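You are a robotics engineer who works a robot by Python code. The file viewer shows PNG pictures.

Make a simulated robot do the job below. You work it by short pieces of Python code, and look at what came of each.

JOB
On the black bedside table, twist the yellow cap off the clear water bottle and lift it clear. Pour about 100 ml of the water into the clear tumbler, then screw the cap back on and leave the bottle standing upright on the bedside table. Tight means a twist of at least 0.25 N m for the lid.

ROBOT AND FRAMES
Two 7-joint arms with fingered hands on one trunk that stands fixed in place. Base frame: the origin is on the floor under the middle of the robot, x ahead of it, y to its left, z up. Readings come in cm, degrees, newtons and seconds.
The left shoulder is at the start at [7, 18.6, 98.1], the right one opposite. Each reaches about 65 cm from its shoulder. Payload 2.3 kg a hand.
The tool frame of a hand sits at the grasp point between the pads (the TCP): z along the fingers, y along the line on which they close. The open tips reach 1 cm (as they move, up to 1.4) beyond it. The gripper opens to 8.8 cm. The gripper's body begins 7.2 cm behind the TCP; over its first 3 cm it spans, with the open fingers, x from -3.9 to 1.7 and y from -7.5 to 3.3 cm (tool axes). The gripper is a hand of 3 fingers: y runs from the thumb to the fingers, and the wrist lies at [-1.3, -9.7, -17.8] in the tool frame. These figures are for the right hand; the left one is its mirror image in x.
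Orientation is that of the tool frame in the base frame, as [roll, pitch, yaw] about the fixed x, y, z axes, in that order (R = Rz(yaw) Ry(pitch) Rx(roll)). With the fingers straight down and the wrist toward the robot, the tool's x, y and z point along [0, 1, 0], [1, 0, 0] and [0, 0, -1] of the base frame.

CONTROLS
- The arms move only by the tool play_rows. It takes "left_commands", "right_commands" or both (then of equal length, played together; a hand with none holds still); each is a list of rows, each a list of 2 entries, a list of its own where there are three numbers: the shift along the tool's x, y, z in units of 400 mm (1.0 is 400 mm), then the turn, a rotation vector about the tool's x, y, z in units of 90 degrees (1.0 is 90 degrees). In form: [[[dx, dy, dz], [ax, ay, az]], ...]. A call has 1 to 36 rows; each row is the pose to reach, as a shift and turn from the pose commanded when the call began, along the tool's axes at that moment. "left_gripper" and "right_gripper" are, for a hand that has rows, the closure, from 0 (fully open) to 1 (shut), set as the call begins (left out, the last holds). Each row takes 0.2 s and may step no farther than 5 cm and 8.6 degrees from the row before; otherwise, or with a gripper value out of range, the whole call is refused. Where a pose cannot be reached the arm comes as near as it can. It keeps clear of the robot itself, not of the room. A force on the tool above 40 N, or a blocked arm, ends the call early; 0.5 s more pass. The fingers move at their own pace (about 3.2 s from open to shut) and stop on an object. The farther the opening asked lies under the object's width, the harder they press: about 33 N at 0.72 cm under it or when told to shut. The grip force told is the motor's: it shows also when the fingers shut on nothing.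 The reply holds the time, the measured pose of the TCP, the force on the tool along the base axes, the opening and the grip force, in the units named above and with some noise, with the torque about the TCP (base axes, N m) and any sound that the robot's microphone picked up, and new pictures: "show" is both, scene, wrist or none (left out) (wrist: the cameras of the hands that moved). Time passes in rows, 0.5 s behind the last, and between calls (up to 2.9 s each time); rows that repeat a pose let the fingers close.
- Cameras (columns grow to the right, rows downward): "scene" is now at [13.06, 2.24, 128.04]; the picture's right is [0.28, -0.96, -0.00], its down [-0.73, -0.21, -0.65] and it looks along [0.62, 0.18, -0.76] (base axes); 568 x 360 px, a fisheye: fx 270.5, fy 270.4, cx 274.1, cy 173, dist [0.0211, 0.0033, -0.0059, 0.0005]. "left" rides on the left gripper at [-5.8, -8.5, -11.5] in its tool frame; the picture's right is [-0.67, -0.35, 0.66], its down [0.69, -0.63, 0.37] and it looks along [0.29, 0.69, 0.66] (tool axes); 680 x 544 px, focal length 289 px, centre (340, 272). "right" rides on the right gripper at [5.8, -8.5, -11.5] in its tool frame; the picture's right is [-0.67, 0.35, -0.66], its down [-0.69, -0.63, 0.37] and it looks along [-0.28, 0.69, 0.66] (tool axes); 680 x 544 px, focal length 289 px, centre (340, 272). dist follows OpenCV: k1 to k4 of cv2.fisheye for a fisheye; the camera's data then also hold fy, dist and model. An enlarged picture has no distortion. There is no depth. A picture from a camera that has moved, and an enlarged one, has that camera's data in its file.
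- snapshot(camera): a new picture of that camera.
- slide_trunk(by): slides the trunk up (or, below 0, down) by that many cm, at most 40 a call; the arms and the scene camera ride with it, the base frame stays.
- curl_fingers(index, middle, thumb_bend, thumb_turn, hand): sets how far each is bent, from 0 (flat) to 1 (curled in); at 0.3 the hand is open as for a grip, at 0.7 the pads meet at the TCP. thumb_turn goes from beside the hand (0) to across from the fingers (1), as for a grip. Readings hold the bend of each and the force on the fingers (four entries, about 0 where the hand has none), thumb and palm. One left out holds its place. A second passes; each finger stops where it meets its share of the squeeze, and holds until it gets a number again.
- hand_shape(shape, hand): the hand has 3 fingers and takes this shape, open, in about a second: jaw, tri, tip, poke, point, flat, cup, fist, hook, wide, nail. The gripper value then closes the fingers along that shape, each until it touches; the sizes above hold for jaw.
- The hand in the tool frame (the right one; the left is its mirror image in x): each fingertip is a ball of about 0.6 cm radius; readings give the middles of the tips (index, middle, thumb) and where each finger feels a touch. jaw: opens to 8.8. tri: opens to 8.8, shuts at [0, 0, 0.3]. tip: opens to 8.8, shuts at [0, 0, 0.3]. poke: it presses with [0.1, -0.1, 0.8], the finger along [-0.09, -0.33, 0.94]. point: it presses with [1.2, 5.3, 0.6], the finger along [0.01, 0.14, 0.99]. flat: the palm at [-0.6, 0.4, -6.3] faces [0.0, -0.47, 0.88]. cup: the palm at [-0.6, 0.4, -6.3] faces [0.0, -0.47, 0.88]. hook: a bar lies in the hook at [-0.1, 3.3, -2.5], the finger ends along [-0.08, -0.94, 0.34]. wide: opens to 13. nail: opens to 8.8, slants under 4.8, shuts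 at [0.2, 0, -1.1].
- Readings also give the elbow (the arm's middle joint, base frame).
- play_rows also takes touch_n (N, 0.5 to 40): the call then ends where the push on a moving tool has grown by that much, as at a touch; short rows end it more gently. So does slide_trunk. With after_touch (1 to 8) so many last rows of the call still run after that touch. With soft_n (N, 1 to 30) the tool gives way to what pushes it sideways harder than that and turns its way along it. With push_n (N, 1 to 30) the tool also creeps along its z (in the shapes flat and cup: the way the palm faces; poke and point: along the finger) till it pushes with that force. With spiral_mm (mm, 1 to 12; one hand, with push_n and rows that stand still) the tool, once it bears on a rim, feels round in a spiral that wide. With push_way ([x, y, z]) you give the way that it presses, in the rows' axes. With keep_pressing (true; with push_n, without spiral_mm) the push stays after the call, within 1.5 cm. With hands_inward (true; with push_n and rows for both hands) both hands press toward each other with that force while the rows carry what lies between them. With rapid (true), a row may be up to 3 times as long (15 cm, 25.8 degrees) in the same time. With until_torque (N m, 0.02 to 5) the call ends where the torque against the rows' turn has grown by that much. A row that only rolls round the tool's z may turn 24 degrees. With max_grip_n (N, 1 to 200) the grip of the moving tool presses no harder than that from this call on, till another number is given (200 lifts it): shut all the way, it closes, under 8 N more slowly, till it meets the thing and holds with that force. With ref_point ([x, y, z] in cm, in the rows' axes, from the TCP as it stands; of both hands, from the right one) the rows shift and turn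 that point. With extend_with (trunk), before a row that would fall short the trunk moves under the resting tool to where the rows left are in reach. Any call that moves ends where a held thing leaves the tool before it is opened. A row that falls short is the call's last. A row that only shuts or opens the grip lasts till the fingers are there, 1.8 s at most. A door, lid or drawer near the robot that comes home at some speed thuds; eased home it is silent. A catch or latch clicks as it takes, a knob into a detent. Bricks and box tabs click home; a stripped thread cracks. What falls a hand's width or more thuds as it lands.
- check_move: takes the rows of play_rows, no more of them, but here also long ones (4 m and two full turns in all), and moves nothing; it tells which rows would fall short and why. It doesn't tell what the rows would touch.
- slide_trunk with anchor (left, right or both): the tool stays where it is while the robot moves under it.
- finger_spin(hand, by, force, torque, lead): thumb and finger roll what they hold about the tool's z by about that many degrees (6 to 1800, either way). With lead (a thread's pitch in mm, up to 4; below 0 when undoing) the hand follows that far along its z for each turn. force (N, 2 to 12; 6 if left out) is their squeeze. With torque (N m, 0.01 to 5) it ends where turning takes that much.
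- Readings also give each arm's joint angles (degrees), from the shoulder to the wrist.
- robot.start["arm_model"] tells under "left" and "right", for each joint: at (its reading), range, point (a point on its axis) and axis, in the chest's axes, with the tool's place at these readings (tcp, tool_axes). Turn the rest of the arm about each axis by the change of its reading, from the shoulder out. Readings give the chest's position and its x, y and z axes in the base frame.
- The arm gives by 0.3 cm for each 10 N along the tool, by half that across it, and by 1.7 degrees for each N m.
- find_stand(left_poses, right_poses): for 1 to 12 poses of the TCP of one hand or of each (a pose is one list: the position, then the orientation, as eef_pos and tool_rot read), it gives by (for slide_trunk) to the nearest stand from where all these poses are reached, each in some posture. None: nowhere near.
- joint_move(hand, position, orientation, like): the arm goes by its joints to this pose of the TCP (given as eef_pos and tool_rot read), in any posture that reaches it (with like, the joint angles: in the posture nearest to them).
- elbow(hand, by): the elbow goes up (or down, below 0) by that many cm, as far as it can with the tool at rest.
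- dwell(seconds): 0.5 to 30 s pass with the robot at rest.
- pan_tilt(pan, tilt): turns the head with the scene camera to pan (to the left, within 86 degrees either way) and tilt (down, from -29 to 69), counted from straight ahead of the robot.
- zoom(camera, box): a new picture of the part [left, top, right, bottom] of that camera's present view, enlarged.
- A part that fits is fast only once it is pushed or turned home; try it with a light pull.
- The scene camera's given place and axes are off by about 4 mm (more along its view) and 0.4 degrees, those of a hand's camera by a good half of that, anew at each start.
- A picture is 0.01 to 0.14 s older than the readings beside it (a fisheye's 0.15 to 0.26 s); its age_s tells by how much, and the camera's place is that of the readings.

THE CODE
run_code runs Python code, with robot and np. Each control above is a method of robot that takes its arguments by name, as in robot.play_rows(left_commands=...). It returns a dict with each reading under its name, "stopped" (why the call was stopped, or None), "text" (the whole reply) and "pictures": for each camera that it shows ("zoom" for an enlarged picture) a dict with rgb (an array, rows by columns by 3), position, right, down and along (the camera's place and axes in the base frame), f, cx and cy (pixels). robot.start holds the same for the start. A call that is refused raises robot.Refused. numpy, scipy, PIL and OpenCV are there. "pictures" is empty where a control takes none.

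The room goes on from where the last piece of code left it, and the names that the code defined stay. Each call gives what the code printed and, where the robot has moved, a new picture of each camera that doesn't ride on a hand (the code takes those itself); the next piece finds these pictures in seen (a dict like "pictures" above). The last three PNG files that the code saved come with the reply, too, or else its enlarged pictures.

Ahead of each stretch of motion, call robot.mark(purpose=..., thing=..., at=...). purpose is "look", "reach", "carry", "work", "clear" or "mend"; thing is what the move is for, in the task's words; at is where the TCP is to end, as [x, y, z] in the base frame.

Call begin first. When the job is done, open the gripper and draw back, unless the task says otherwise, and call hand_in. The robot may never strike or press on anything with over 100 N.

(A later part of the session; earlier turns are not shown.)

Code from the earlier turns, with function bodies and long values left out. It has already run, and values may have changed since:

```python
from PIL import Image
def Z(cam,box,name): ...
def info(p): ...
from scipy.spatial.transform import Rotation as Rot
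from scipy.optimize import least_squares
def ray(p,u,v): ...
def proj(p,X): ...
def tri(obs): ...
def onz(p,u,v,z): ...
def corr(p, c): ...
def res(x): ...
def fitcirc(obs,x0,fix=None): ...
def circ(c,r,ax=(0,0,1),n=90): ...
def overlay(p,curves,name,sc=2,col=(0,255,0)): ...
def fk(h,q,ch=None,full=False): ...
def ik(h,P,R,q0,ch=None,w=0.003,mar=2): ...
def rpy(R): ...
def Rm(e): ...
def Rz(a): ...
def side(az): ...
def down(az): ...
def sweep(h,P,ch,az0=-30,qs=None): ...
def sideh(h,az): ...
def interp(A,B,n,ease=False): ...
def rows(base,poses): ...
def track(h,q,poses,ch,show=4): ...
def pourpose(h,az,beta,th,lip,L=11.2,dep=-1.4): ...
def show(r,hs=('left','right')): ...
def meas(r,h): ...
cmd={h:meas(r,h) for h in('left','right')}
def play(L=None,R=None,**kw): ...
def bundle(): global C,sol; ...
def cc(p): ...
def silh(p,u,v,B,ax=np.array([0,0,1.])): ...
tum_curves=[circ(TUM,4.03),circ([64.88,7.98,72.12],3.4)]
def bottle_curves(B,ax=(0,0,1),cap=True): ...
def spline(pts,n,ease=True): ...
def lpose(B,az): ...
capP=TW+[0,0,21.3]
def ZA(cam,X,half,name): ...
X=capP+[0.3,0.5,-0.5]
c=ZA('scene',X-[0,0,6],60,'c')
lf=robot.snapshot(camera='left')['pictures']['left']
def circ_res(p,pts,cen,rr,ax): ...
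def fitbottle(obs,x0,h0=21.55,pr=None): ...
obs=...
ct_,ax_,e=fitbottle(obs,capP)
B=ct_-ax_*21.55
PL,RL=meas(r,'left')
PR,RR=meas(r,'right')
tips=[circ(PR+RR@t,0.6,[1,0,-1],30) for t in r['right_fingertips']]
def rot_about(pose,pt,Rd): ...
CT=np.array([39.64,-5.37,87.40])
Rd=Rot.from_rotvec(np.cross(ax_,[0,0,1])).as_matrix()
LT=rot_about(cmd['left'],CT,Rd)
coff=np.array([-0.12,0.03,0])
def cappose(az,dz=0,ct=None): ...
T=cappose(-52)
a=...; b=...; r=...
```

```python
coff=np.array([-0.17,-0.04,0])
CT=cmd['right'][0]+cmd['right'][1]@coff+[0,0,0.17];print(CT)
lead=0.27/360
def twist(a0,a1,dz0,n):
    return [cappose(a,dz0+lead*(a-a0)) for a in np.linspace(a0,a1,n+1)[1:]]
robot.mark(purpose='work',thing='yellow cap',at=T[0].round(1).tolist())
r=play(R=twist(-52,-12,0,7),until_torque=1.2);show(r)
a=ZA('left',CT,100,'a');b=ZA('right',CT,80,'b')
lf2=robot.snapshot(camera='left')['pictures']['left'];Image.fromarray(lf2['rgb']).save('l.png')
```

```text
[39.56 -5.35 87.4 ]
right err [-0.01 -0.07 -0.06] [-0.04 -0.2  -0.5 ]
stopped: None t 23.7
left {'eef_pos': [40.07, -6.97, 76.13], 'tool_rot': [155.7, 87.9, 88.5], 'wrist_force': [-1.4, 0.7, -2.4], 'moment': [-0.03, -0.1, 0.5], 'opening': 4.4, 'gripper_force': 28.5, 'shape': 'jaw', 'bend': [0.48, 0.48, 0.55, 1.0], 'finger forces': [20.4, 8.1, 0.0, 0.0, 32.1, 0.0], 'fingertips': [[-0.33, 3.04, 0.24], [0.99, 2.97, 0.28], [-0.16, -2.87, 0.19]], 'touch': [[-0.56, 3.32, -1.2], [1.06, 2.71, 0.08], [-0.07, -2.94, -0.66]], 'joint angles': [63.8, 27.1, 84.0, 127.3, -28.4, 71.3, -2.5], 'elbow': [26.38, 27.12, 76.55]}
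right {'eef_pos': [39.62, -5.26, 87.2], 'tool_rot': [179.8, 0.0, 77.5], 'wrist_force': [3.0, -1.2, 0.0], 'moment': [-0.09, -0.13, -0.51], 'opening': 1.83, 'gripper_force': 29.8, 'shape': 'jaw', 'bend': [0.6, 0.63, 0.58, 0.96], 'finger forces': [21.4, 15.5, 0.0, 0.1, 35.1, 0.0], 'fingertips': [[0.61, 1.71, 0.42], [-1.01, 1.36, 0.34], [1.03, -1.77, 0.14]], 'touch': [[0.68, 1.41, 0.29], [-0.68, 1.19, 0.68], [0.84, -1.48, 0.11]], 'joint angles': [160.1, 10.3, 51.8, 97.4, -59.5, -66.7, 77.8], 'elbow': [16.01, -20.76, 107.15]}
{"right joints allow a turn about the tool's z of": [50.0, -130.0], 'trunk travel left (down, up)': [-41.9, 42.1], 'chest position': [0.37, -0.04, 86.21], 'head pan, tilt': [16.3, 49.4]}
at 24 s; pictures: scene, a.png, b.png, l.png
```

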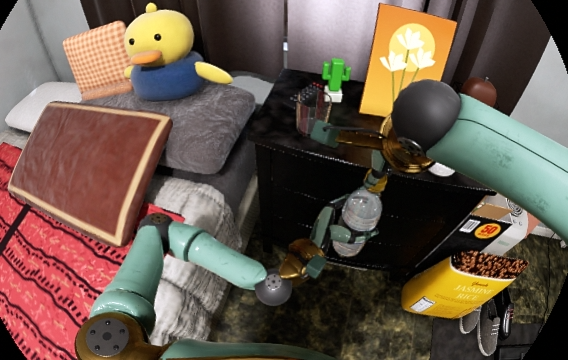

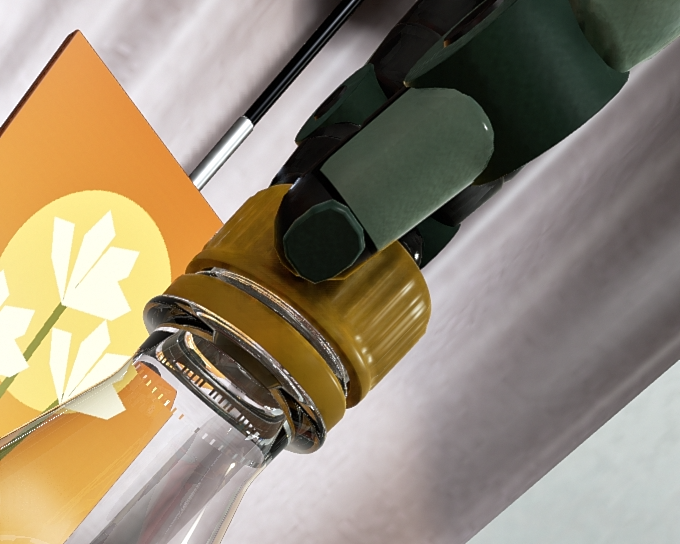

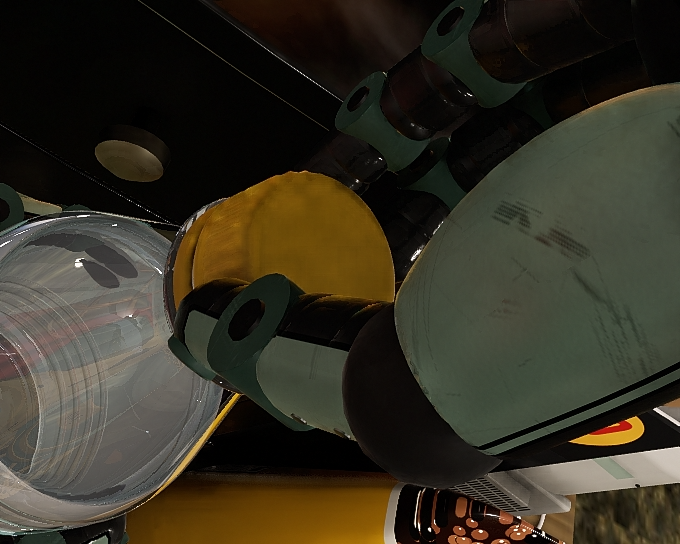

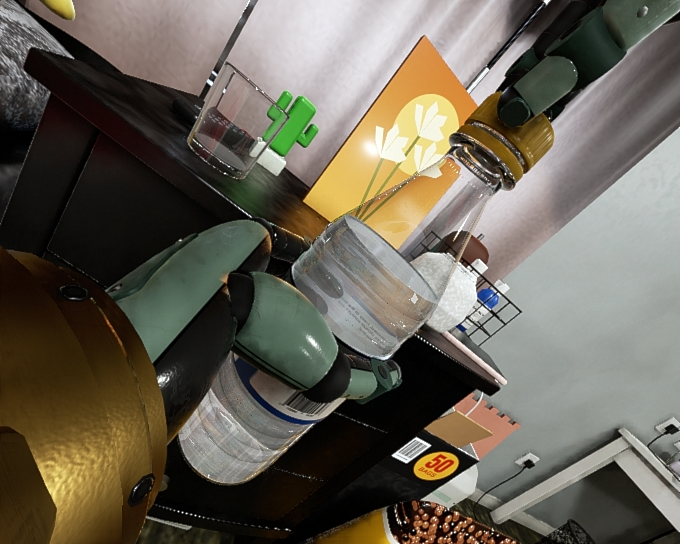

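```python
r=play(R=twist(-12,13,0.02,6),right_gripper=1.0,max_grip_n=200,until_torque=1.0);show(r);print([l for l in r['text'].split('\n') if not l.startswith(('left_','right_'))])
a=ZA('left',CT,100,'a');b=ZA('right',CT,80,'b')
lf2=robot.snapshot(camera='left')['pictures']['left'];Image.fromarray(lf2['rgb']).save('l.png')
```

```text
right err [ 0.02 -0.1  -0.03] [ 0.24 -0.15  0.1 ]
stopped: None t 26.1
left {'eef_pos': [40.04, -7.05, 76.12], 'tool_rot': [155.6, 87.8, 87.5], 'wrist_force': [-0.1, 1.2, -2.0], 'moment': [-0.09, 0.03, -0.04], 'opening': 4.35, 'gripper_force': 27.8, 'shape': 'jaw', 'bend': [0.49, 0.49, 0.55, 1.0], 'finger forces': [22.3, 11.0, 0.0, 0.1, 30.4, 0.0], 'fingertips': [[-0.52, 3.05, 0.28], [0.99, 2.97, 0.28], [0.11, -2.96, 0.3]], 'touch': [[-0.6, 3.24, -1.22], [0.98, 2.77, 0.15], [0.16, -2.83, -0.75]], 'joint angles': [64.0, 27.5, 83.9, 127.2, -28.4, 70.1, -2.2], 'elbow': [26.23, 27.16, 76.61]}
right {'eef_pos': [39.58, -5.27, 87.24], 'tool_rot': [179.8, -0.2, 103.1], 'wrist_force': [-0.1, -0.5, -1.2], 'moment': [0.0, -0.07, 0.08], 'opening': 1.94, 'gripper_force': 23.5, 'shape': 'jaw', 'bend': [0.64, 0.62, 0.57, 0.99], 'finger forces': [14.7, 10.0, 0.0, 0.0, 19.0, 0.0], 'fingertips': [[0.54, 1.4, 0.22], [-1.06, 1.58, 0.16], [0.35, -1.93, 0.15]], 'touch': [[0.41, 1.03, 0.34], [-0.9, 1.29, 0.21], [0.22, -1.65, 0.23]], 'joint angles': [156.1, 22.8, 55.8, 102.2, -61.9, -57.8, 53.5], 'elbow': [16.99, -25.77, 105.63]}
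{"right joints allow a turn about the tool's z of": [80.0, -110.0], 'trunk travel left (down, up)': [-41.9, 42.1], 'chest position': [0.38, -0.05, 86.21], 'head pan, tilt': [16.3, 49.4]}
['clock: 26.1', "right joints allow a turn about the tool's z of: [80.0, -110.0]", 'trunk travel left (down, up): [-41.9, 42.1]', 'chest position: [0.38, -0.05, 86.21]', 'chest axes: [[1.0, 0.0, -0.0052], [0.0, 1.0, 0.0002], [0.0052, -0.0002, 1.0]]', 'head pan, tilt: [16.3, 49.4]']
at 26 s; pictures: scene, a.png, b.png, l.png
```

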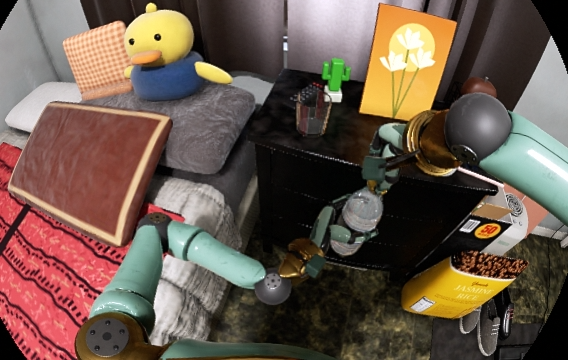

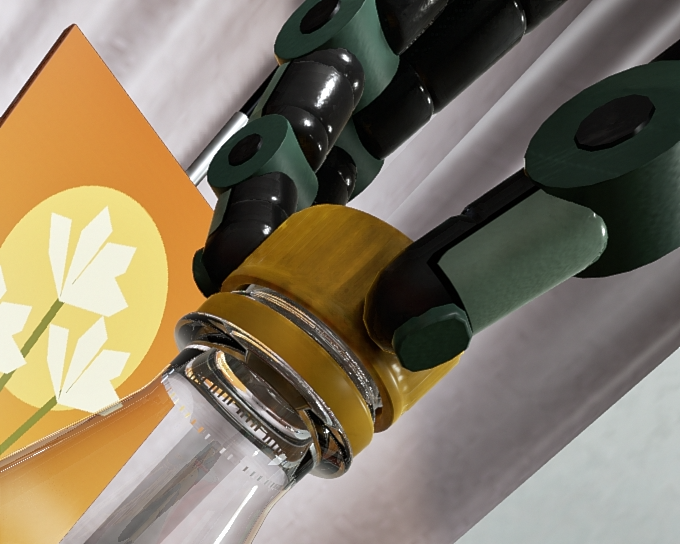

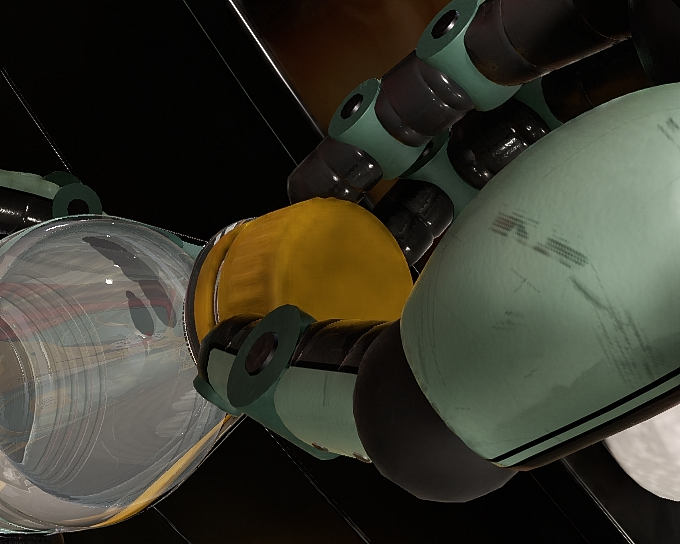

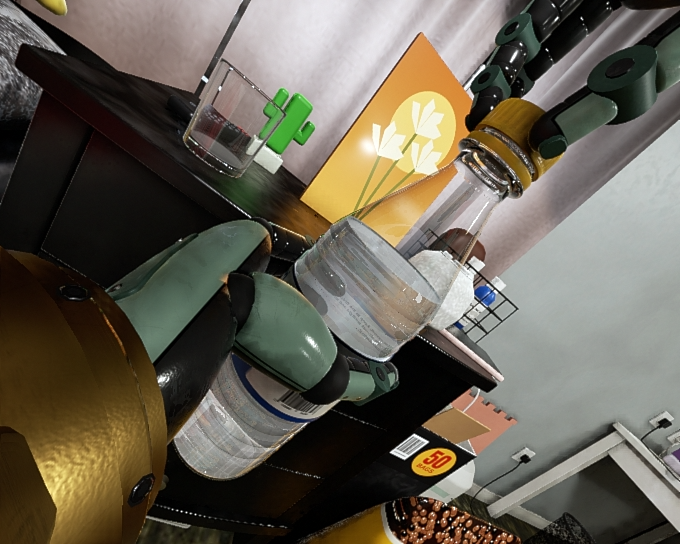

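```python
coff=np.array([-0.36,-0.17,0])
CT=cmd['right'][0]+cmd['right'][1]@coff;CT[2]=87.4;print(CT)
r=play(R=twist(13,112,0.04,12),until_torque=0.6);show(r)
a=ZA('left',CT,100,'a');b=ZA('right',CT,80,'b')
lf2=robot.snapshot(camera='left')['pictures']['left'];Image.fromarray(lf2['rgb']).save('l.png')
```

```text
[39.47 -5.56 87.4 ]
right err [ 0.01  0.07 -0.  ] [0.46 0.19 0.3 ]
stopped: None t 29.0
left {'eef_pos': [40.07, -6.91, 76.1], 'tool_rot': [157.7, 87.8, 89.8], 'wrist_force': [0.9, 0.1, -1.8], 'moment': [-0.18, 0.04, 0.01], 'opening': 4.34, 'gripper_force': 28.0, 'shape': 'jaw', 'bend': [0.49, 0.49, 0.55, 0.99], 'finger forces': [23.5, 10.1, 0.0, 0.0, 30.6, 0.0], 'fingertips': [[-0.52, 3.05, 0.28], [0.99, 2.97, 0.28], [-0.06, -2.94, 0.17]], 'touch': [[-0.61, 3.23, -1.21], [1.01, 2.78, 0.11], [-0.09, -2.9, -0.73]], 'joint angles': [64.0, 27.4, 83.8, 127.3, -28.5, 70.4, -2.3], 'elbow': [26.23, 27.16, 76.61]}
right {'eef_pos': [39.09, -5.47, 87.34], 'tool_rot': [179.5, 0.0, -157.7], 'wrist_force': [-1.6, 0.3, -2.0], 'moment': [0.09, 0.04, 0.0], 'opening': 1.94, 'gripper_force': 23.3, 'shape': 'jaw', 'bend': [0.63, 0.61, 0.58, 1.0], 'finger forces': [15.1, 12.2, 0.0, 0.0, 22.5, 0.0], 'fingertips': [[0.4, 1.44, 0.31], [-0.98, 1.71, 0.23], [0.02, -1.9, 0.2]], 'touch': [[0.3, 1.02, 0.18], [-0.89, 1.33, 0.29], [-0.15, -1.6, 0.17]], 'joint angles': [119.2, 19.6, 86.7, 53.8, -34.7, -98.1, -65.8], 'elbow': [26.56, -24.13, 96.93]}
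{"right joints allow a turn about the tool's z of": [180.0, -10.0], 'trunk travel left (down, up)': [-41.9, 42.1], 'chest position': [0.51, -0.02, 86.28], 'head pan, tilt': [16.3, 49.4]}
at 29 s; pictures: scene, a.png, b.png, l.png
```

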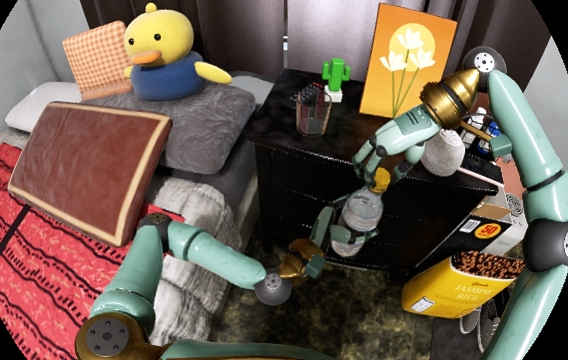

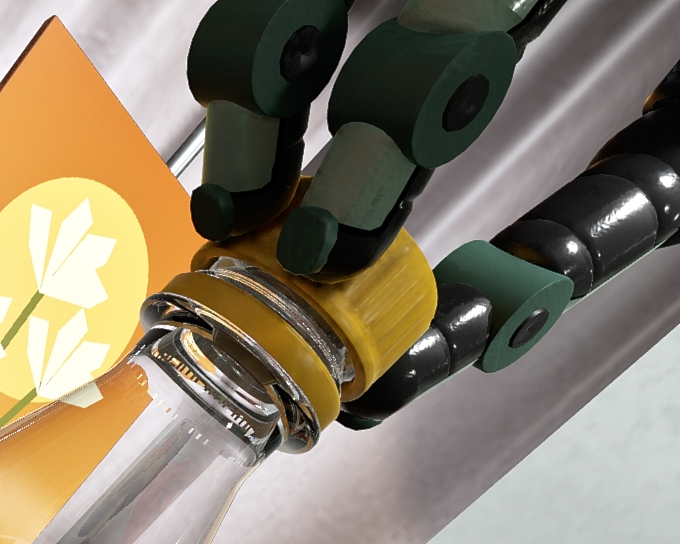

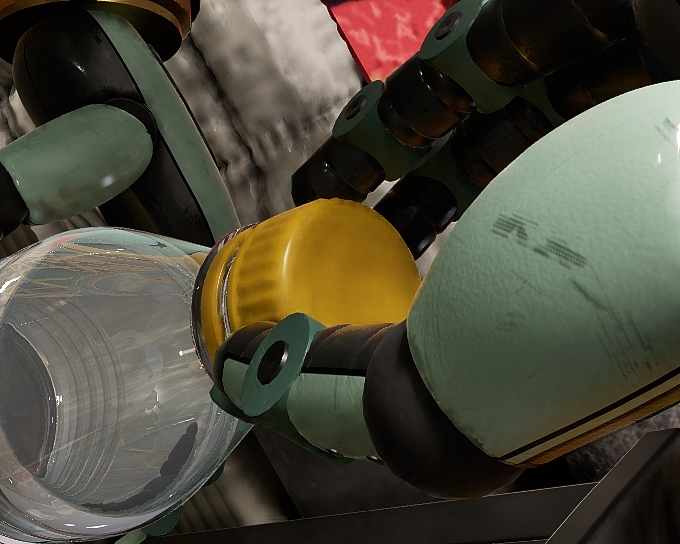

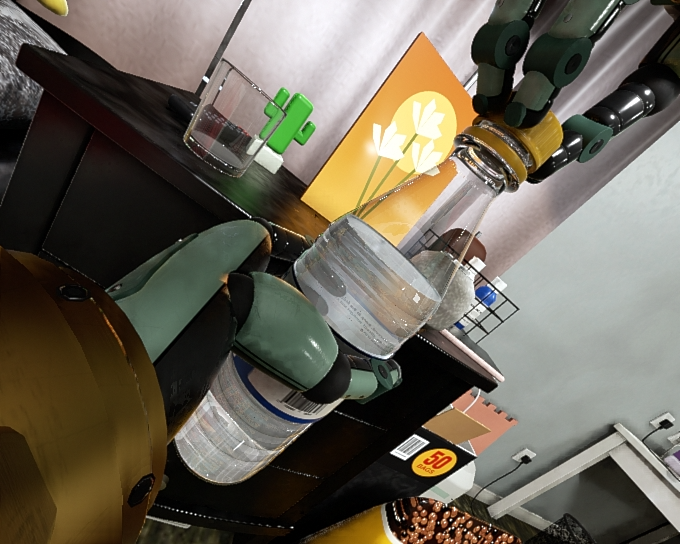

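```python
coff=np.array([-0.22,-0.05,0]);CT=np.array([39.47,-5.45,87.4])
def sm(s): return s*s*(3-2*s)
def rollback(a0,a1,dz,n=10):
    P0=cmd['right'][0];T=cappose(a1,dz)
    return [cmd['right']]+[(P0+(T[0]-P0)*t,down(a0+(a1-a0)*t)) for t in sm(np.arange(1,n+1)/n)]
robot.mark(purpose='work',thing='yellow cap',at=cappose(-52,0.08)[0].round(1).tolist())
r=play(R=rollback(112,-52,0.08,11),right_gripper=0.44,rapid=True);show(r)
a=ZA('left',CT,100,'a');b=ZA('right',CT,80,'b')
lf2=robot.snapshot(camera='left')['pictures']['left'];lf2['cam']='l';overlay(cc(lf2),bottle_curves(CT-[0,0,21.55]),'l')
```

```text
right err [ 0.08 -0.14 -0.03] [0.  0.  0.2]
stopped: None t 33.4
left {'eef_pos': [40.14, -6.85, 76.07], 'tool_rot': [155.3, 87.8, 87.4], 'wrist_force': [-0.3, 0.3, -4.9], 'moment': [-0.08, -0.04, -0.02], 'opening': 4.35, 'gripper_force': 27.5, 'shape': 'jaw', 'bend': [0.49, 0.49, 0.55, 1.0], 'finger forces': [22.8, 9.6, 0.0, 0.0, 30.2, 0.1], 'fingertips': [[-0.33, 2.99, 0.33], [1.01, 3.02, 0.35], [0.03, -2.77, 0.12]], 'touch': [[-0.55, 3.36, -1.21], [0.86, 2.73, 0.07], [-0.03, -2.93, -0.93]], 'joint angles': [64.0, 27.4, 83.8, 127.1, -28.6, 70.1, -2.2], 'elbow': [26.23, 27.16, 76.61]}
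right {'eef_pos': [39.75, -5.49, 87.28], 'tool_rot': [-180.0, 0.0, 38.2], 'wrist_force': [-0.5, 0.3, 0.5], 'moment': [-0.02, 0.02, 0.01], 'opening': 4.97, 'gripper_force': 0.1, 'shape': 'jaw', 'bend': [0.48, 0.48, 0.48, 1.0], 'finger forces': [0.0, 0.0, 0.0, 0.0, 0.0, 0.0], 'fingertips': [[0.48, 3.08, 0.3], [-0.87, 2.97, 0.23], [0.0, -3.08, 0.3]], 'joint angles': [157.3, -8.3, 44.8, 76.9, -47.1, -87.5, 101.7], 'elbow': [16.83, -13.58, 106.19]}
{"right joints allow a turn about the tool's z of": [20.0, -170.0], 'trunk travel left (down, up)': [-41.9, 42.1], 'chest position': [0.45, 0.09, 86.26], 'head pan, tilt': [16.3, 49.4]}
at 33 s; pictures: scene, a.png, b.png, l.png
```

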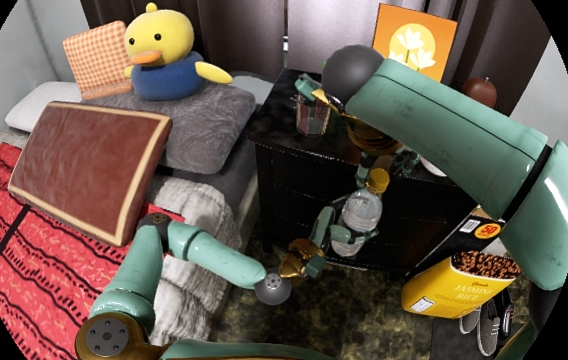

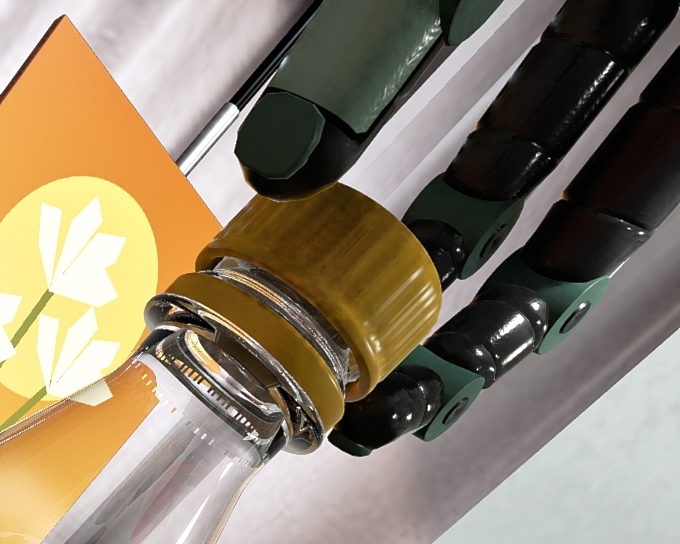

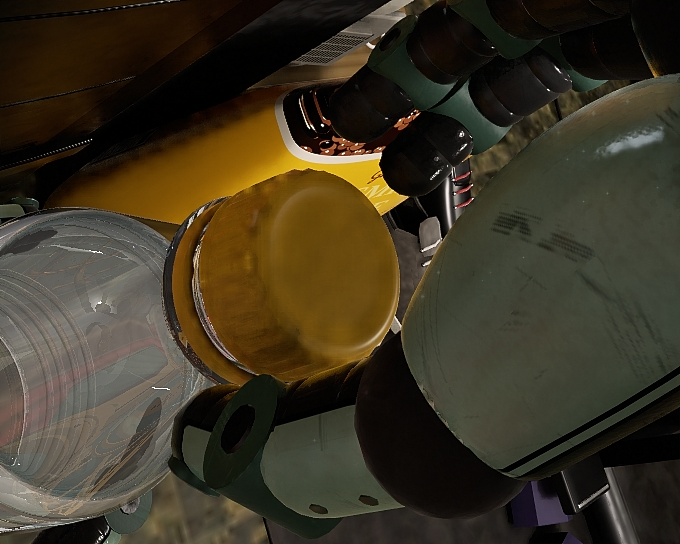

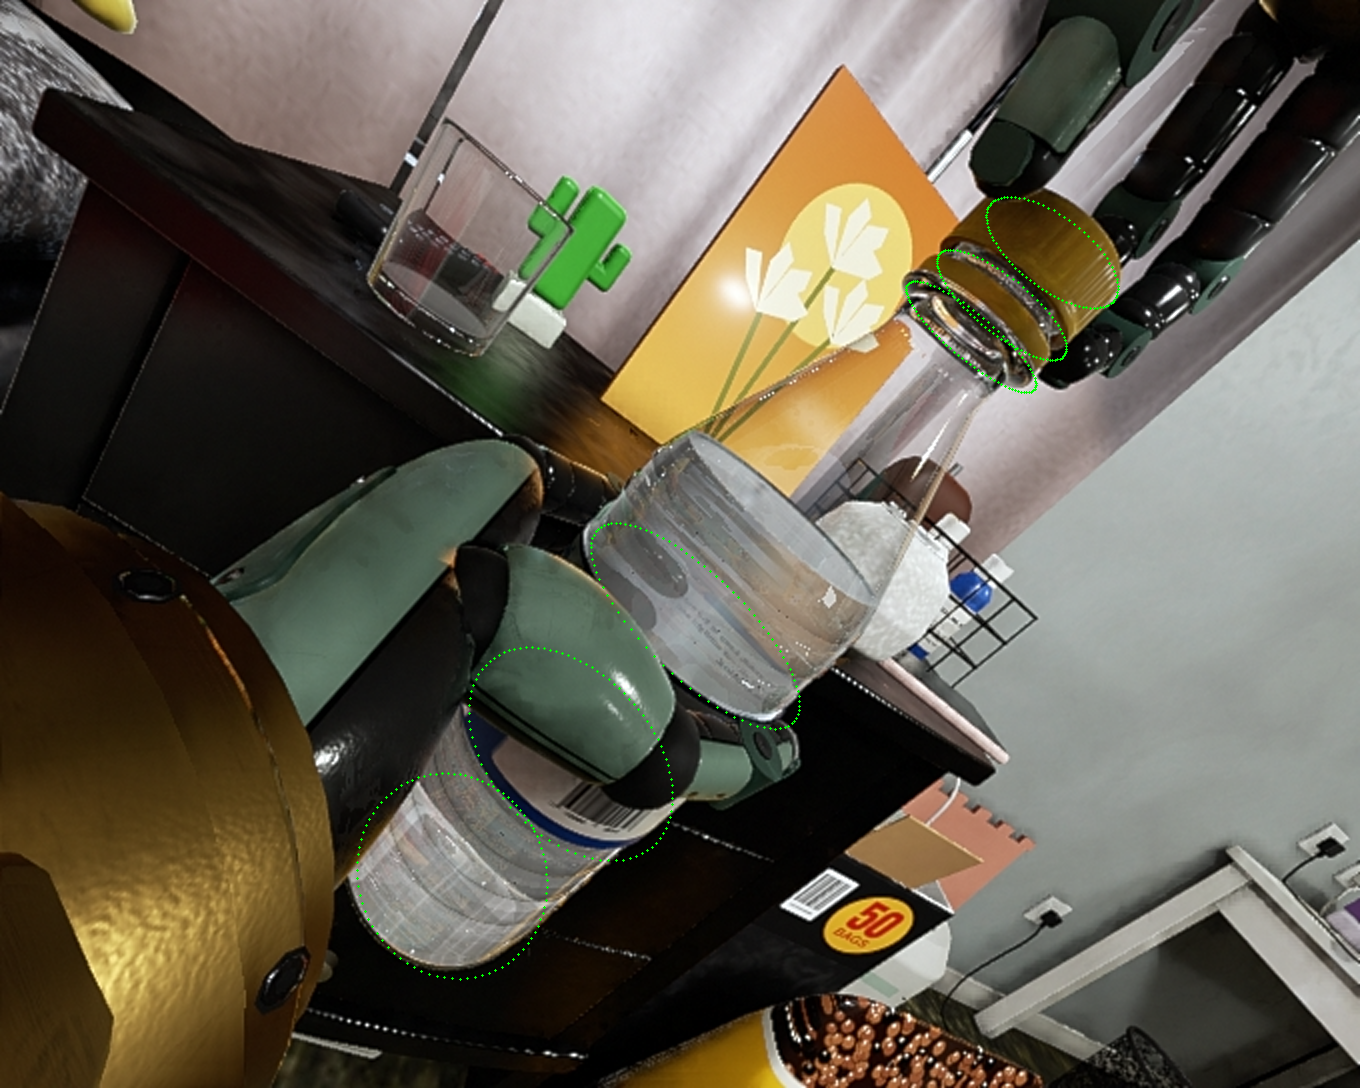

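```python
obs=[(a,19.6,1.63,[(145,315),(168,293),(321,440),(300,454)],1),
(a,20.48,1.56,[(196,262),(228,255),(300,290),(350,350),(357,400)],1),
(a,21.62,1.48,[(350,187),(405,225),(436,270),(441,310)],1),
(b,21.67,1.47,[(315,169),(375,205),(400,280),(380,342)],1),
(b,19.6,1.63,[(163,280),(180,228),(190,355),(220,382)],1),
(lf2,0.2,3.02,[(177,450),(198,477),(225,485)],1),
(lf2,6.28,3.24,[(238,378),(268,411),(300,424)],1)]
ct_,ax_,e=fitbottle(obs,CT);print(ct_,np.degrees(ax_[:2]),e)
```

```text
[39.6  -5.25 87.46] [ 0.1  -0.42] [ 0.04 -0.03 -0.1  -0.12  0.11  0.09  0.02  0.04 -0.11 -0.06 -0.1  -0.11 -0.13 -0.07  0.03  0.1   0.1  -0.17 -0.15 -0.06 -0.02 -0.01 -0.03 -0.03
  0.03  0.06  0.02]
at 33 s; pictures: none, as the robot has not moved
```

```python
CT=np.array([39.54,-5.22,87.44])
T=cappose(-52,0.05)
r=play(R=[T]*2,right_gripper=1.0,max_grip_n=18);show(r,['right'])
if r['right_gripper_force']>10:
    lead=0.3/360
    r=play(R=twist(-52,112,0.05,20),until_torque=0.5);show(r)
a=ZA('left',CT,100,'a');b=ZA('right',CT,80,'b')
```

```text
right err [ 0.02 -0.11  0.07] [0.  0.  0.2]
stopped: None t 34.9
right {'eef_pos': [39.76, -5.23, 87.39], 'tool_rot': [-180.0, 0.0, 38.2], 'wrist_force': [1.0, -0.1, -0.2], 'moment': [-0.05, 0.0, -0.01], 'opening': 2.38, 'gripper_force': 18.5, 'shape': 'jaw', 'bend': [0.61, 0.6, 0.58, 1.0], 'finger forces': [8.9, 5.0, 0.0, 0.1, 13.8, 0.1], 'fingertips': [[0.6, 1.58, 0.36], [-0.99, 1.69, 0.31], [0.12, -1.95, 0.23]], 'touch': [[0.39, 1.29, 0.33], [-0.85, 1.42, 0.3], [0.0, -1.52, 0.22]], 'joint angles': [157.1, -8.9, 44.8, 76.2, -46.9, -87.8, 101.6], 'elbow': [17.14, -13.8, 105.96]}
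{"right joints allow a turn about the tool's z of": [10.0, -170.0], 'trunk travel left (down, up)': [-41.9, 42.1], 'chest position': [0.45, 0.1, 86.26], 'head pan, tilt': [16.3, 49.4]}
right err [-0.02 -0.15 -0.09] [ 0.04 -0.09  0.1 ]
stopped: None t 40.0
left {'eef_pos': [40.09, -6.92, 76.06], 'tool_rot': [158.6, 87.8, 90.6], 'wrist_force': [0.4, 0.6, -5.7], 'moment': [-0.12, 0.02, 0.01], 'opening': 4.34, 'gripper_force': 28.4, 'shape': 'jaw', 'bend': [0.49, 0.49, 0.55, 1.0], 'finger forces': [22.7, 10.5, 0.0, 0.0, 30.1, 0.1], 'fingertips': [[-0.55, 2.97, 0.29], [1.01, 3.02, 0.35], [0.03, -2.77, 0.12]], 'touch': [[-0.54, 3.27, -1.14], [0.88, 2.74, 0.04], [-0.05, -2.92, -0.96]], 'joint angles': [64.0, 27.4, 83.8, 127.3, -28.5, 70.2, -2.3], 'elbow': [26.23, 27.16, 76.61]}
right {'eef_pos': [39.3, -5.41, 87.37], 'tool_rot': [-180.0, 0.1, -157.9], 'wrist_force': [-0.6, -0.7, 1.4], 'moment': [0.01, 0.0, 0.0], 'opening': 2.07, 'gripper_force': 17.9, 'shape': 'jaw', 'bend': [0.61, 0.6, 0.58, 1.0], 'finger forces': [11.0, 7.0, 0.0, 0.0, 17.6, 0.0], 'fingertips': [[0.6, 1.58, 0.36], [-0.9, 1.65, 0.35], [0.09, -2.01, 0.33]], 'touch': [[0.56, 1.29, 0.31], [-0.78, 1.37, 0.37], [0.06, -1.64, 0.25]], 'joint angles': [119.5, 18.6, 86.3, 52.4, -34.8, -98.4, -65.9], 'elbow': [26.76, -23.72, 96.64]}
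{"right joints allow a turn about the tool's z of": [180.0, -10.0], 'trunk travel left (down, up)': [-41.9, 42.1], 'chest position': [0.5, -0.01, 86.24], 'head pan, tilt': [16.3, 49.4]}
at 40 s; pictures: scene, a.png, b.png
```

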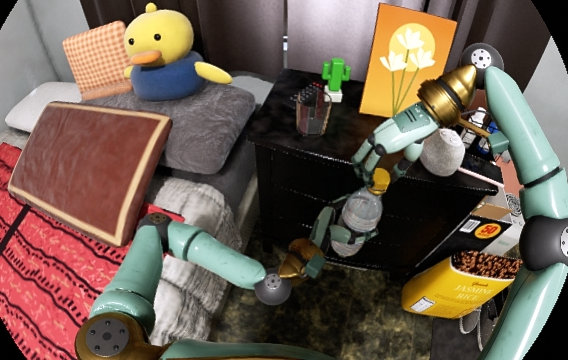

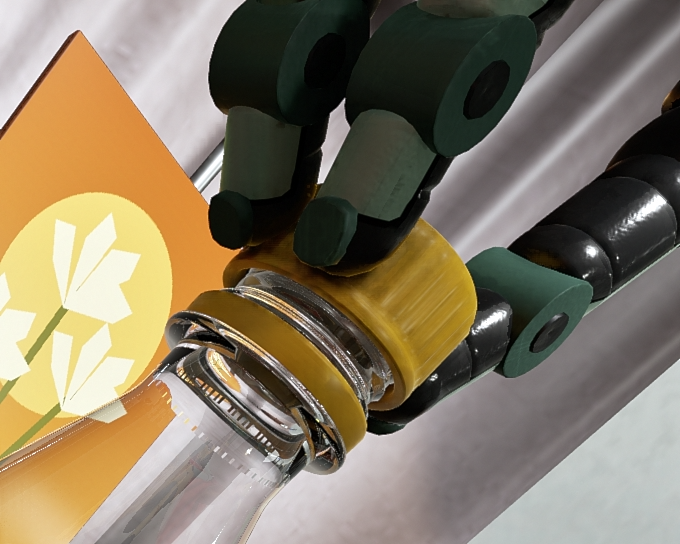

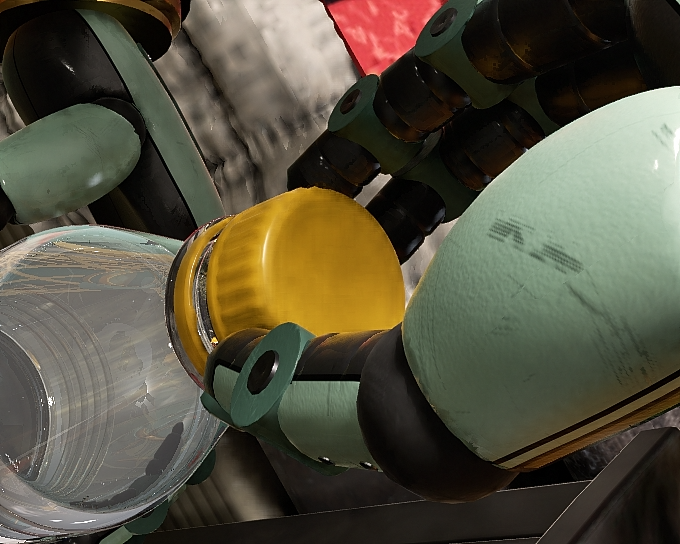

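```python
a_end2,b_end2=a,b
T0=cmd['right'];print(T0[0])
robot.mark(purpose='work',thing='yellow cap',at=(T0[0]+[0,0,0.4]).round(1).tolist())
r=play(R=[(T0[0]+[0,0,d],T0[1]) for d in (0.07,0.14,0.21,0.28,0.35,0.42)],touch_n=4);show(r)
a=ZA('left',CT,100,'a');b=ZA('right',CT,80,'b')
```

```text
[39.32 -5.26 87.46]
right err [ 0.05 -0.05  0.05] [-0.  -0.   0.1]
stopped: None t 41.7
left {'eef_pos': [40.08, -6.92, 76.07], 'tool_rot': [156.1, 87.8, 88.2], 'wrist_force': [0.1, 1.4, -4.3], 'moment': [-0.07, 0.0, 0.03], 'opening': 4.35, 'gripper_force': 28.5, 'shape': 'jaw', 'bend': [0.49, 0.49, 0.55, 0.99], 'finger forces': [22.8, 9.6, 0.0, 0.0, 30.0, 0.0], 'fingertips': [[-0.55, 2.97, 0.29], [1.01, 3.02, 0.35], [-0.04, -2.88, 0.16]], 'touch': [[-0.53, 3.31, -1.22], [0.94, 2.73, 0.04], [-0.06, -2.91, -0.82]], 'joint angles': [64.0, 27.4, 83.8, 127.3, -28.6, 70.3, -2.3], 'elbow': [26.23, 27.16, 76.61]}
right {'eef_pos': [39.37, -5.31, 87.93], 'tool_rot': [-180.0, 0.0, -157.9], 'wrist_force': [-0.3, -0.1, 0.0], 'moment': [0.02, -0.01, 0.03], 'opening': 2.07, 'gripper_force': 17.4, 'shape': 'jaw', 'bend': [0.61, 0.6, 0.58, 1.0], 'finger forces': [10.8, 7.2, 0.1, 0.0, 17.6, 0.1], 'fingertips': [[0.6, 1.58, 0.36], [-0.9, 1.65, 0.35], [0.09, -2.01, 0.33]], 'touch': [[0.52, 1.28, 0.27], [-0.62, 1.41, 0.25], [0.1, -1.64, 0.23]], 'joint angles': [119.9, 17.4, 86.3, 50.1, -34.6, -99.6, -66.3], 'elbow': [26.47, -22.93, 97.08]}
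{"right joints allow a turn about the tool's z of": [180.0, -10.0], 'trunk travel left (down, up)': [-41.9, 42.1], 'chest position': [0.5, -0.01, 86.24], 'head pan, tilt': [16.3, 49.4]}
at 42 s; pictures: scene, a.png, b.png
```

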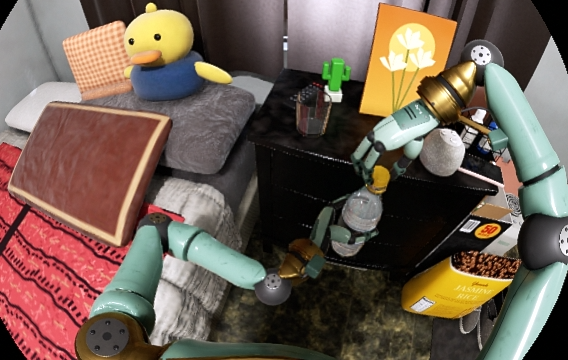

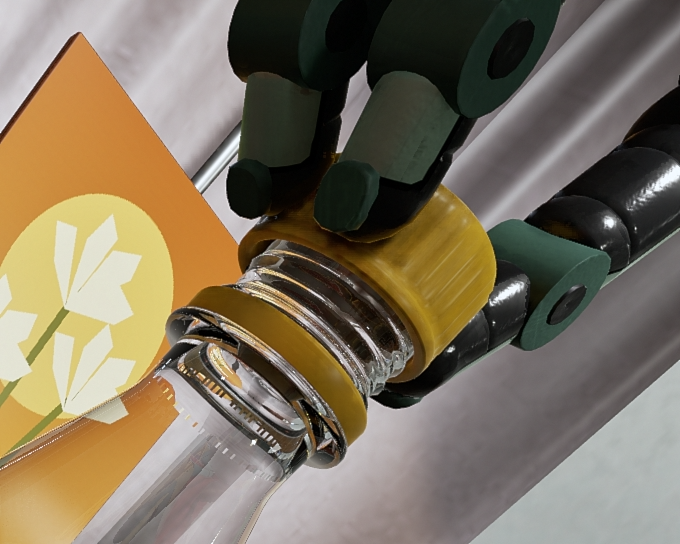

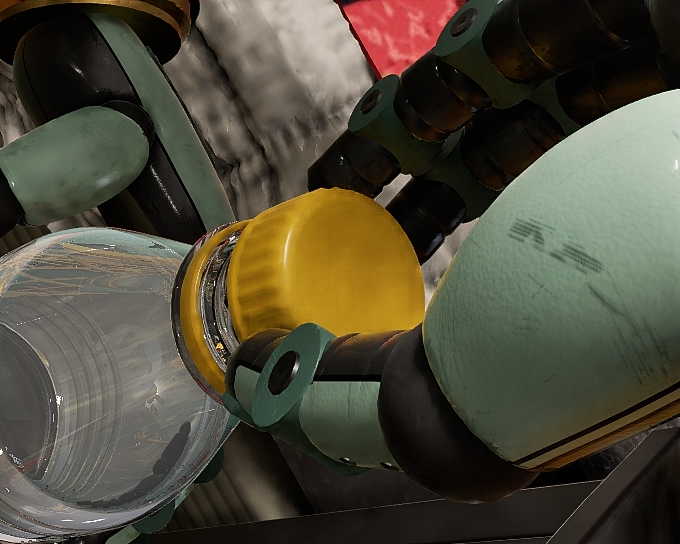

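```python
P0=cmd['right'][0];WAIT=np.array([39.5,-13.5,92.5])
pts,s=spline([P0,P0+[0,0,1.0],P0+[0,-0.15,2.2],P0+[0.05,-2.5,4.0],WAIT],10)
Rp=[(p,down(112-14*max(0,(t-0.2)/0.8))) for p,t in zip(pts,s)]
print(pts)
print(robot.check_move(right_commands=rows(cmd['right'],Rp))['text'])
robot.mark(purpose='carry',thing='yellow cap',at=WAIT.tolist())
r=play(R=Rp);show(r)
a=ZA('left',CT-[0,0,1],80,'a');b=ZA('right',CT,80,'b');c=ZA('scene',CT-[0,0,6],60,'c')
lf2=robot.snapshot(camera='left')['pictures']['left'];lf2['cam']='l';overlay(cc(lf2),bottle_curves(ct_-ax_*21.55,ax_,False),'l')
Image.fromarray(a['rgb']).save('a.png')
```

```text
[[ 39.32  -5.25  88.18]
 [ 39.32  -5.26  89.02]
 [ 39.32  -5.46  90.22]
 [ 39.34  -6.47  91.27]
 [ 39.37  -8.07  91.98]
 [ 39.41  -9.7   92.36]
 [ 39.45 -11.17  92.49]
 [ 39.47 -12.38  92.52]
 [ 39.49 -13.2   92.51]
 [ 39.5  -13.5   92.5 ]]
every row is in reach
right fingertips at the last pose, as now bent (base frame): [[38.6, -12.1, 92.2], [40.1, -11.7, 92.2], [39.6, -15.5, 92.2]]
right err [ 0.01 -0.09  0.03] [ 0.01 -0.1   0.1 ]
stopped: None t 44.7
left {'eef_pos': [40.08, -6.97, 76.07], 'tool_rot': [157.1, 87.7, 89.2], 'wrist_force': [-0.2, 0.4, -4.8], 'moment': [-0.1, -0.01, -0.03], 'opening': 4.36, 'gripper_force': 28.1, 'shape': 'jaw', 'bend': [0.49, 0.49, 0.55, 1.0], 'finger forces': [22.6, 10.1, 0.0, 0.0, 30.2, 0.0], 'fingertips': [[-0.55, 2.97, 0.29], [1.01, 3.02, 0.35], [-0.11, -2.83, 0.18]], 'touch': [[-0.65, 3.27, -1.21], [0.9, 2.7, 0.13], [-0.05, -2.88, -0.91]], 'joint angles': [64.0, 27.4, 83.8, 127.2, -28.6, 70.3, -2.3], 'elbow': [26.23, 27.16, 76.61]}
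right {'eef_pos': [39.51, -13.59, 92.53], 'tool_rot': [180.0, 0.1, -171.9], 'wrist_force': [-0.1, 0.2, -0.1], 'moment': [0.01, 0.01, -0.01], 'opening': 2.21, 'gripper_force': 12.3, 'shape': 'jaw', 'bend': [0.61, 0.6, 0.58, 1.0], 'finger forces': [7.7, 6.0, 0.0, 0.0, 13.0, 0.0], 'fingertips': [[0.36, 1.56, 0.29], [-0.9, 1.65, 0.35], [-0.01, -2.0, 0.35]], 'touch': [[0.32, 1.36, 0.31], [-0.75, 1.41, 0.28], [-0.02, -1.69, 0.13]], 'joint angles': [128.0, 27.2, 82.5, 44.8, -34.4, -107.3, -61.9], 'elbow': [24.23, -27.1, 99.21]}
{"right joints allow a turn about the tool's z of": [190.0, 0.0], 'trunk travel left (down, up)': [-41.9, 42.1], 'chest position': [0.49, -0.06, 86.24], 'head pan, tilt': [16.3, 49.4]}
at 45 s; pictures: scene, c.png, l.png, a.png
```

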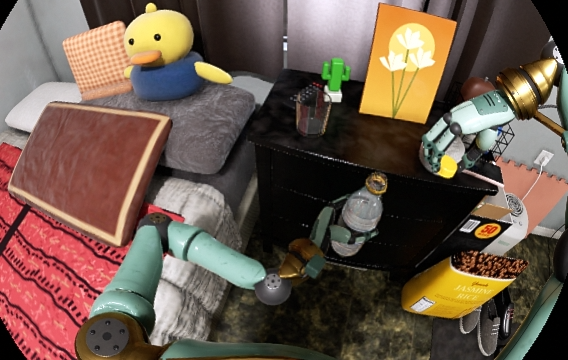

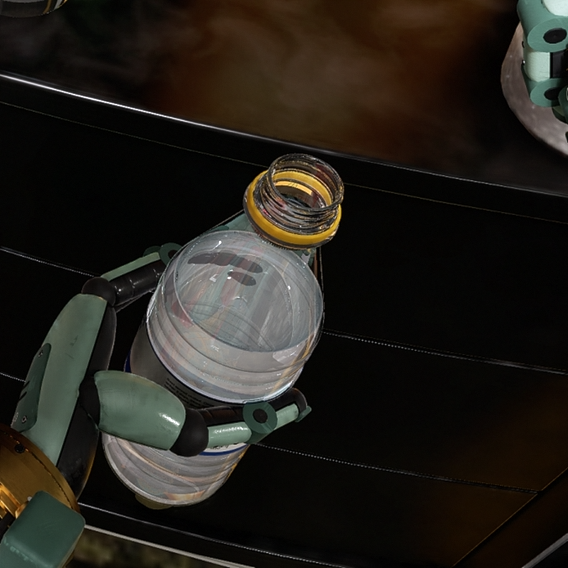

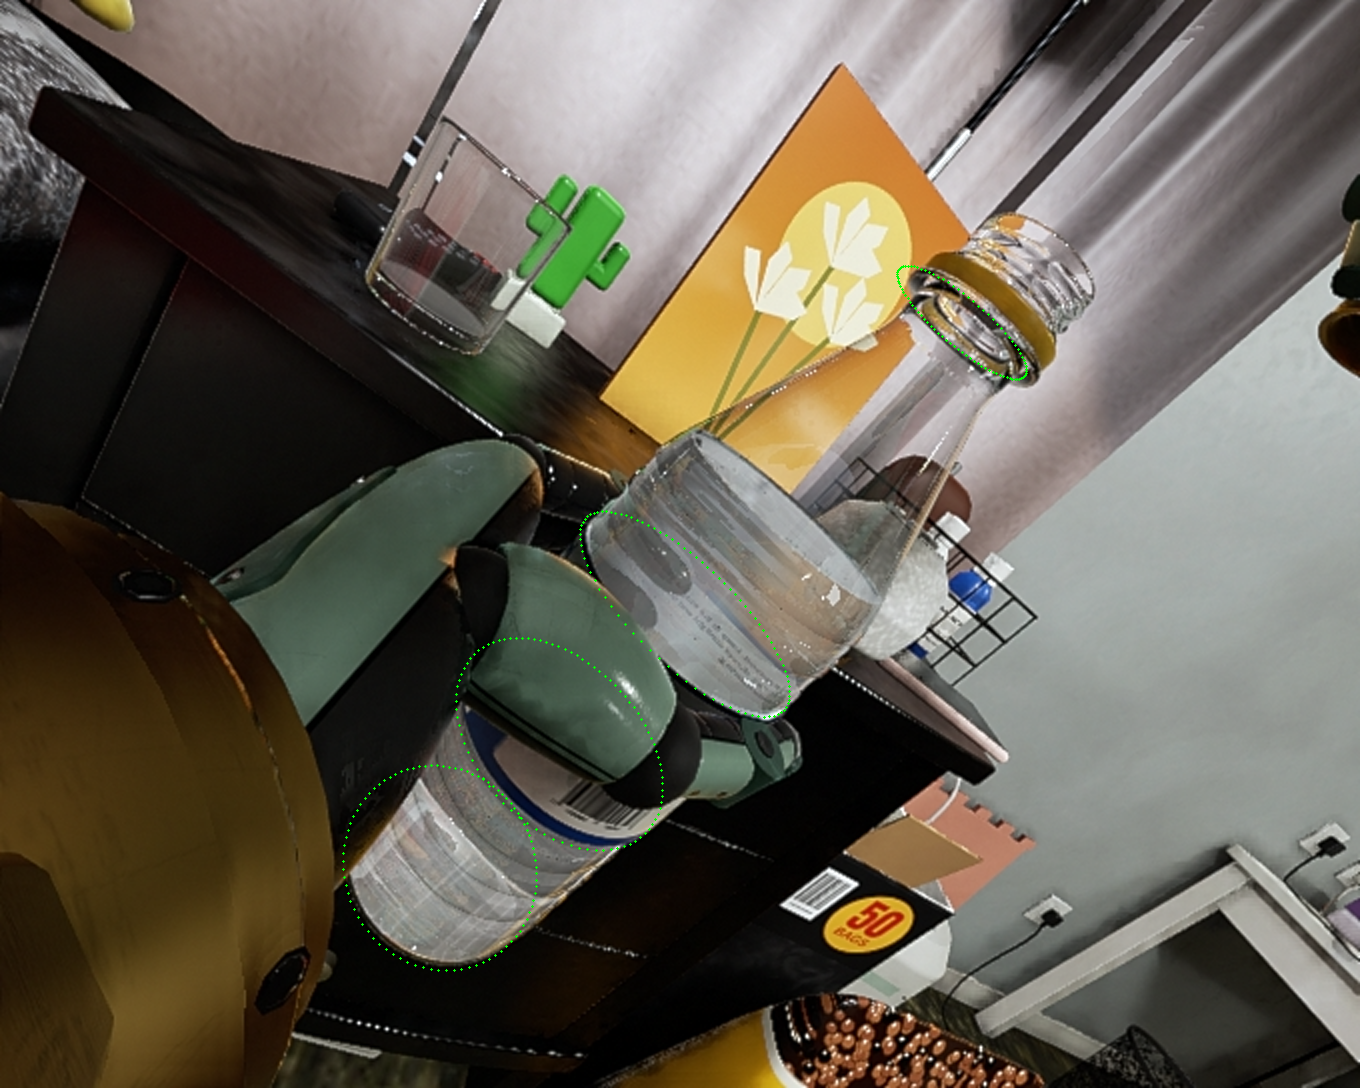

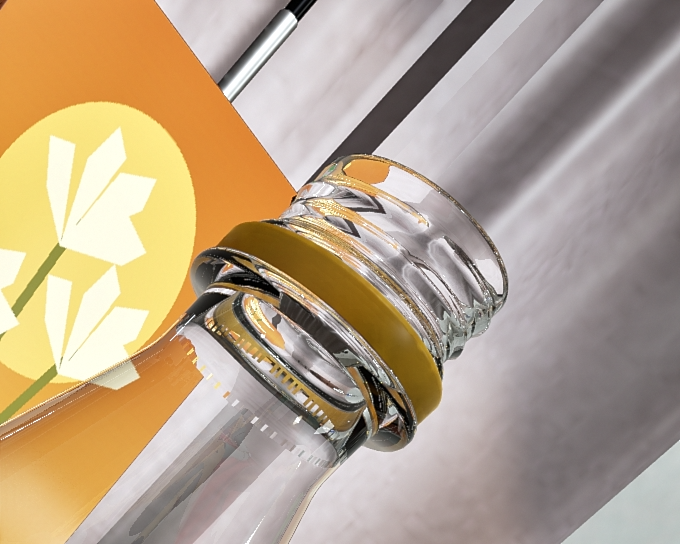

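```python
PR,RR=meas(r,'right')
b=ZA('right',PR,80,'b');c2=ZA('scene',PR,45,'c2')
obs=[(a,19.6,1.63,[(191,272),(220,246),(414,432),(385,453)],1),
(a,21.4,1.25,[(352,154),(420,175),(480,228),(508,285)],1),
(c,21.4,1.25,[(268,175),(295,153),(335,170),(344,190),(315,210)],1),
(c,0.2,3.02,[(103,440),(125,484),(175,507)],.5),
(lf2,0.2,3.02,[(177,448),(198,475),(225,483)],1),
(lf2,6.28,3.24,[(238,378),(268,411),(300,423)],1)]
lipc,ax2,e=fitbottle(obs,CT,h0=21.4);print(lipc,np.degrees(ax2[:2]),e)
PLc,RLc=cmd['left'];lip_t=RLc.T@(lipc-PLc);ax_t=RLc.T@ax2;print(lip_t,ax_t)
hs=np.array([0.1,0.6,11.5,13.3,14.5,16.3,18.4,19.0,19.5,21.4]);rs=np.array([2.9,3.17,3.17,3.05,2.78,2.06,1.35,1.2,1.08,1.08])
hh=np.linspace(0.1,21.4,2000);rr=np.interp(hh,hs,rs);dh=hh[1]-hh[0]
V0=(np.pi*rr**2*dh)[hh<14.42].sum();print('V0',V0)
def Vhold(th,head=0):
    t=np.radians(th);u=(1.08*np.sin(t)-(21.4-hh)*np.cos(t)-head)/np.sin(t);u=np.clip(u/rr,-1,1)
    return (rr**2*(np.arccos(u)-u*np.sqrt(1-u*u))*dh).sum()
for th in range(60,90,2): print(th,round(V0-Vhold(th)),round(V0-Vhold(th,0.3)))
# tumbler volume against level
def Vt(z): 
    zz=np.linspace(73.2,z,200);ri=np.interp(zz,[73.2,81.3],[3.28,3.82]);return np.trapezoid(np.pi*ri**2,zz)
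print([(z,round(Vt(z))) for z in (74,75,75.5,76,76.5)])
```

```text
[39.41 -5.49 87.26] [-0.97 -1.03] [ 0.04 -0.16 -0.1   0.02  0.08  0.08  0.09  0.09 -0.03  0.06  0.06  0.01 -0.03 -0.03 -0.04 -0.08  0.01 -0.03 -0.05  0.07  0.11  0.08]
[-11.07   0.11  -1.9 ] [-1.   -0.01 -0.02]
V0 443.41792759653754
60 -58 -62
62 -56 -61
64 -53 -59
66 -48 -55
68 -41 -51
70 -32 -44
72 -21 -35
74 -7 -23
76 13 -7
78 40 16
80 76 47
82 119 88
84 166 133
86 213 180
88 260 228
[(74, 27), (75, 63), (75.5, 81), (76, 100), (76.5, 119)]
at 45 s; pictures: b.png, c2.png
```

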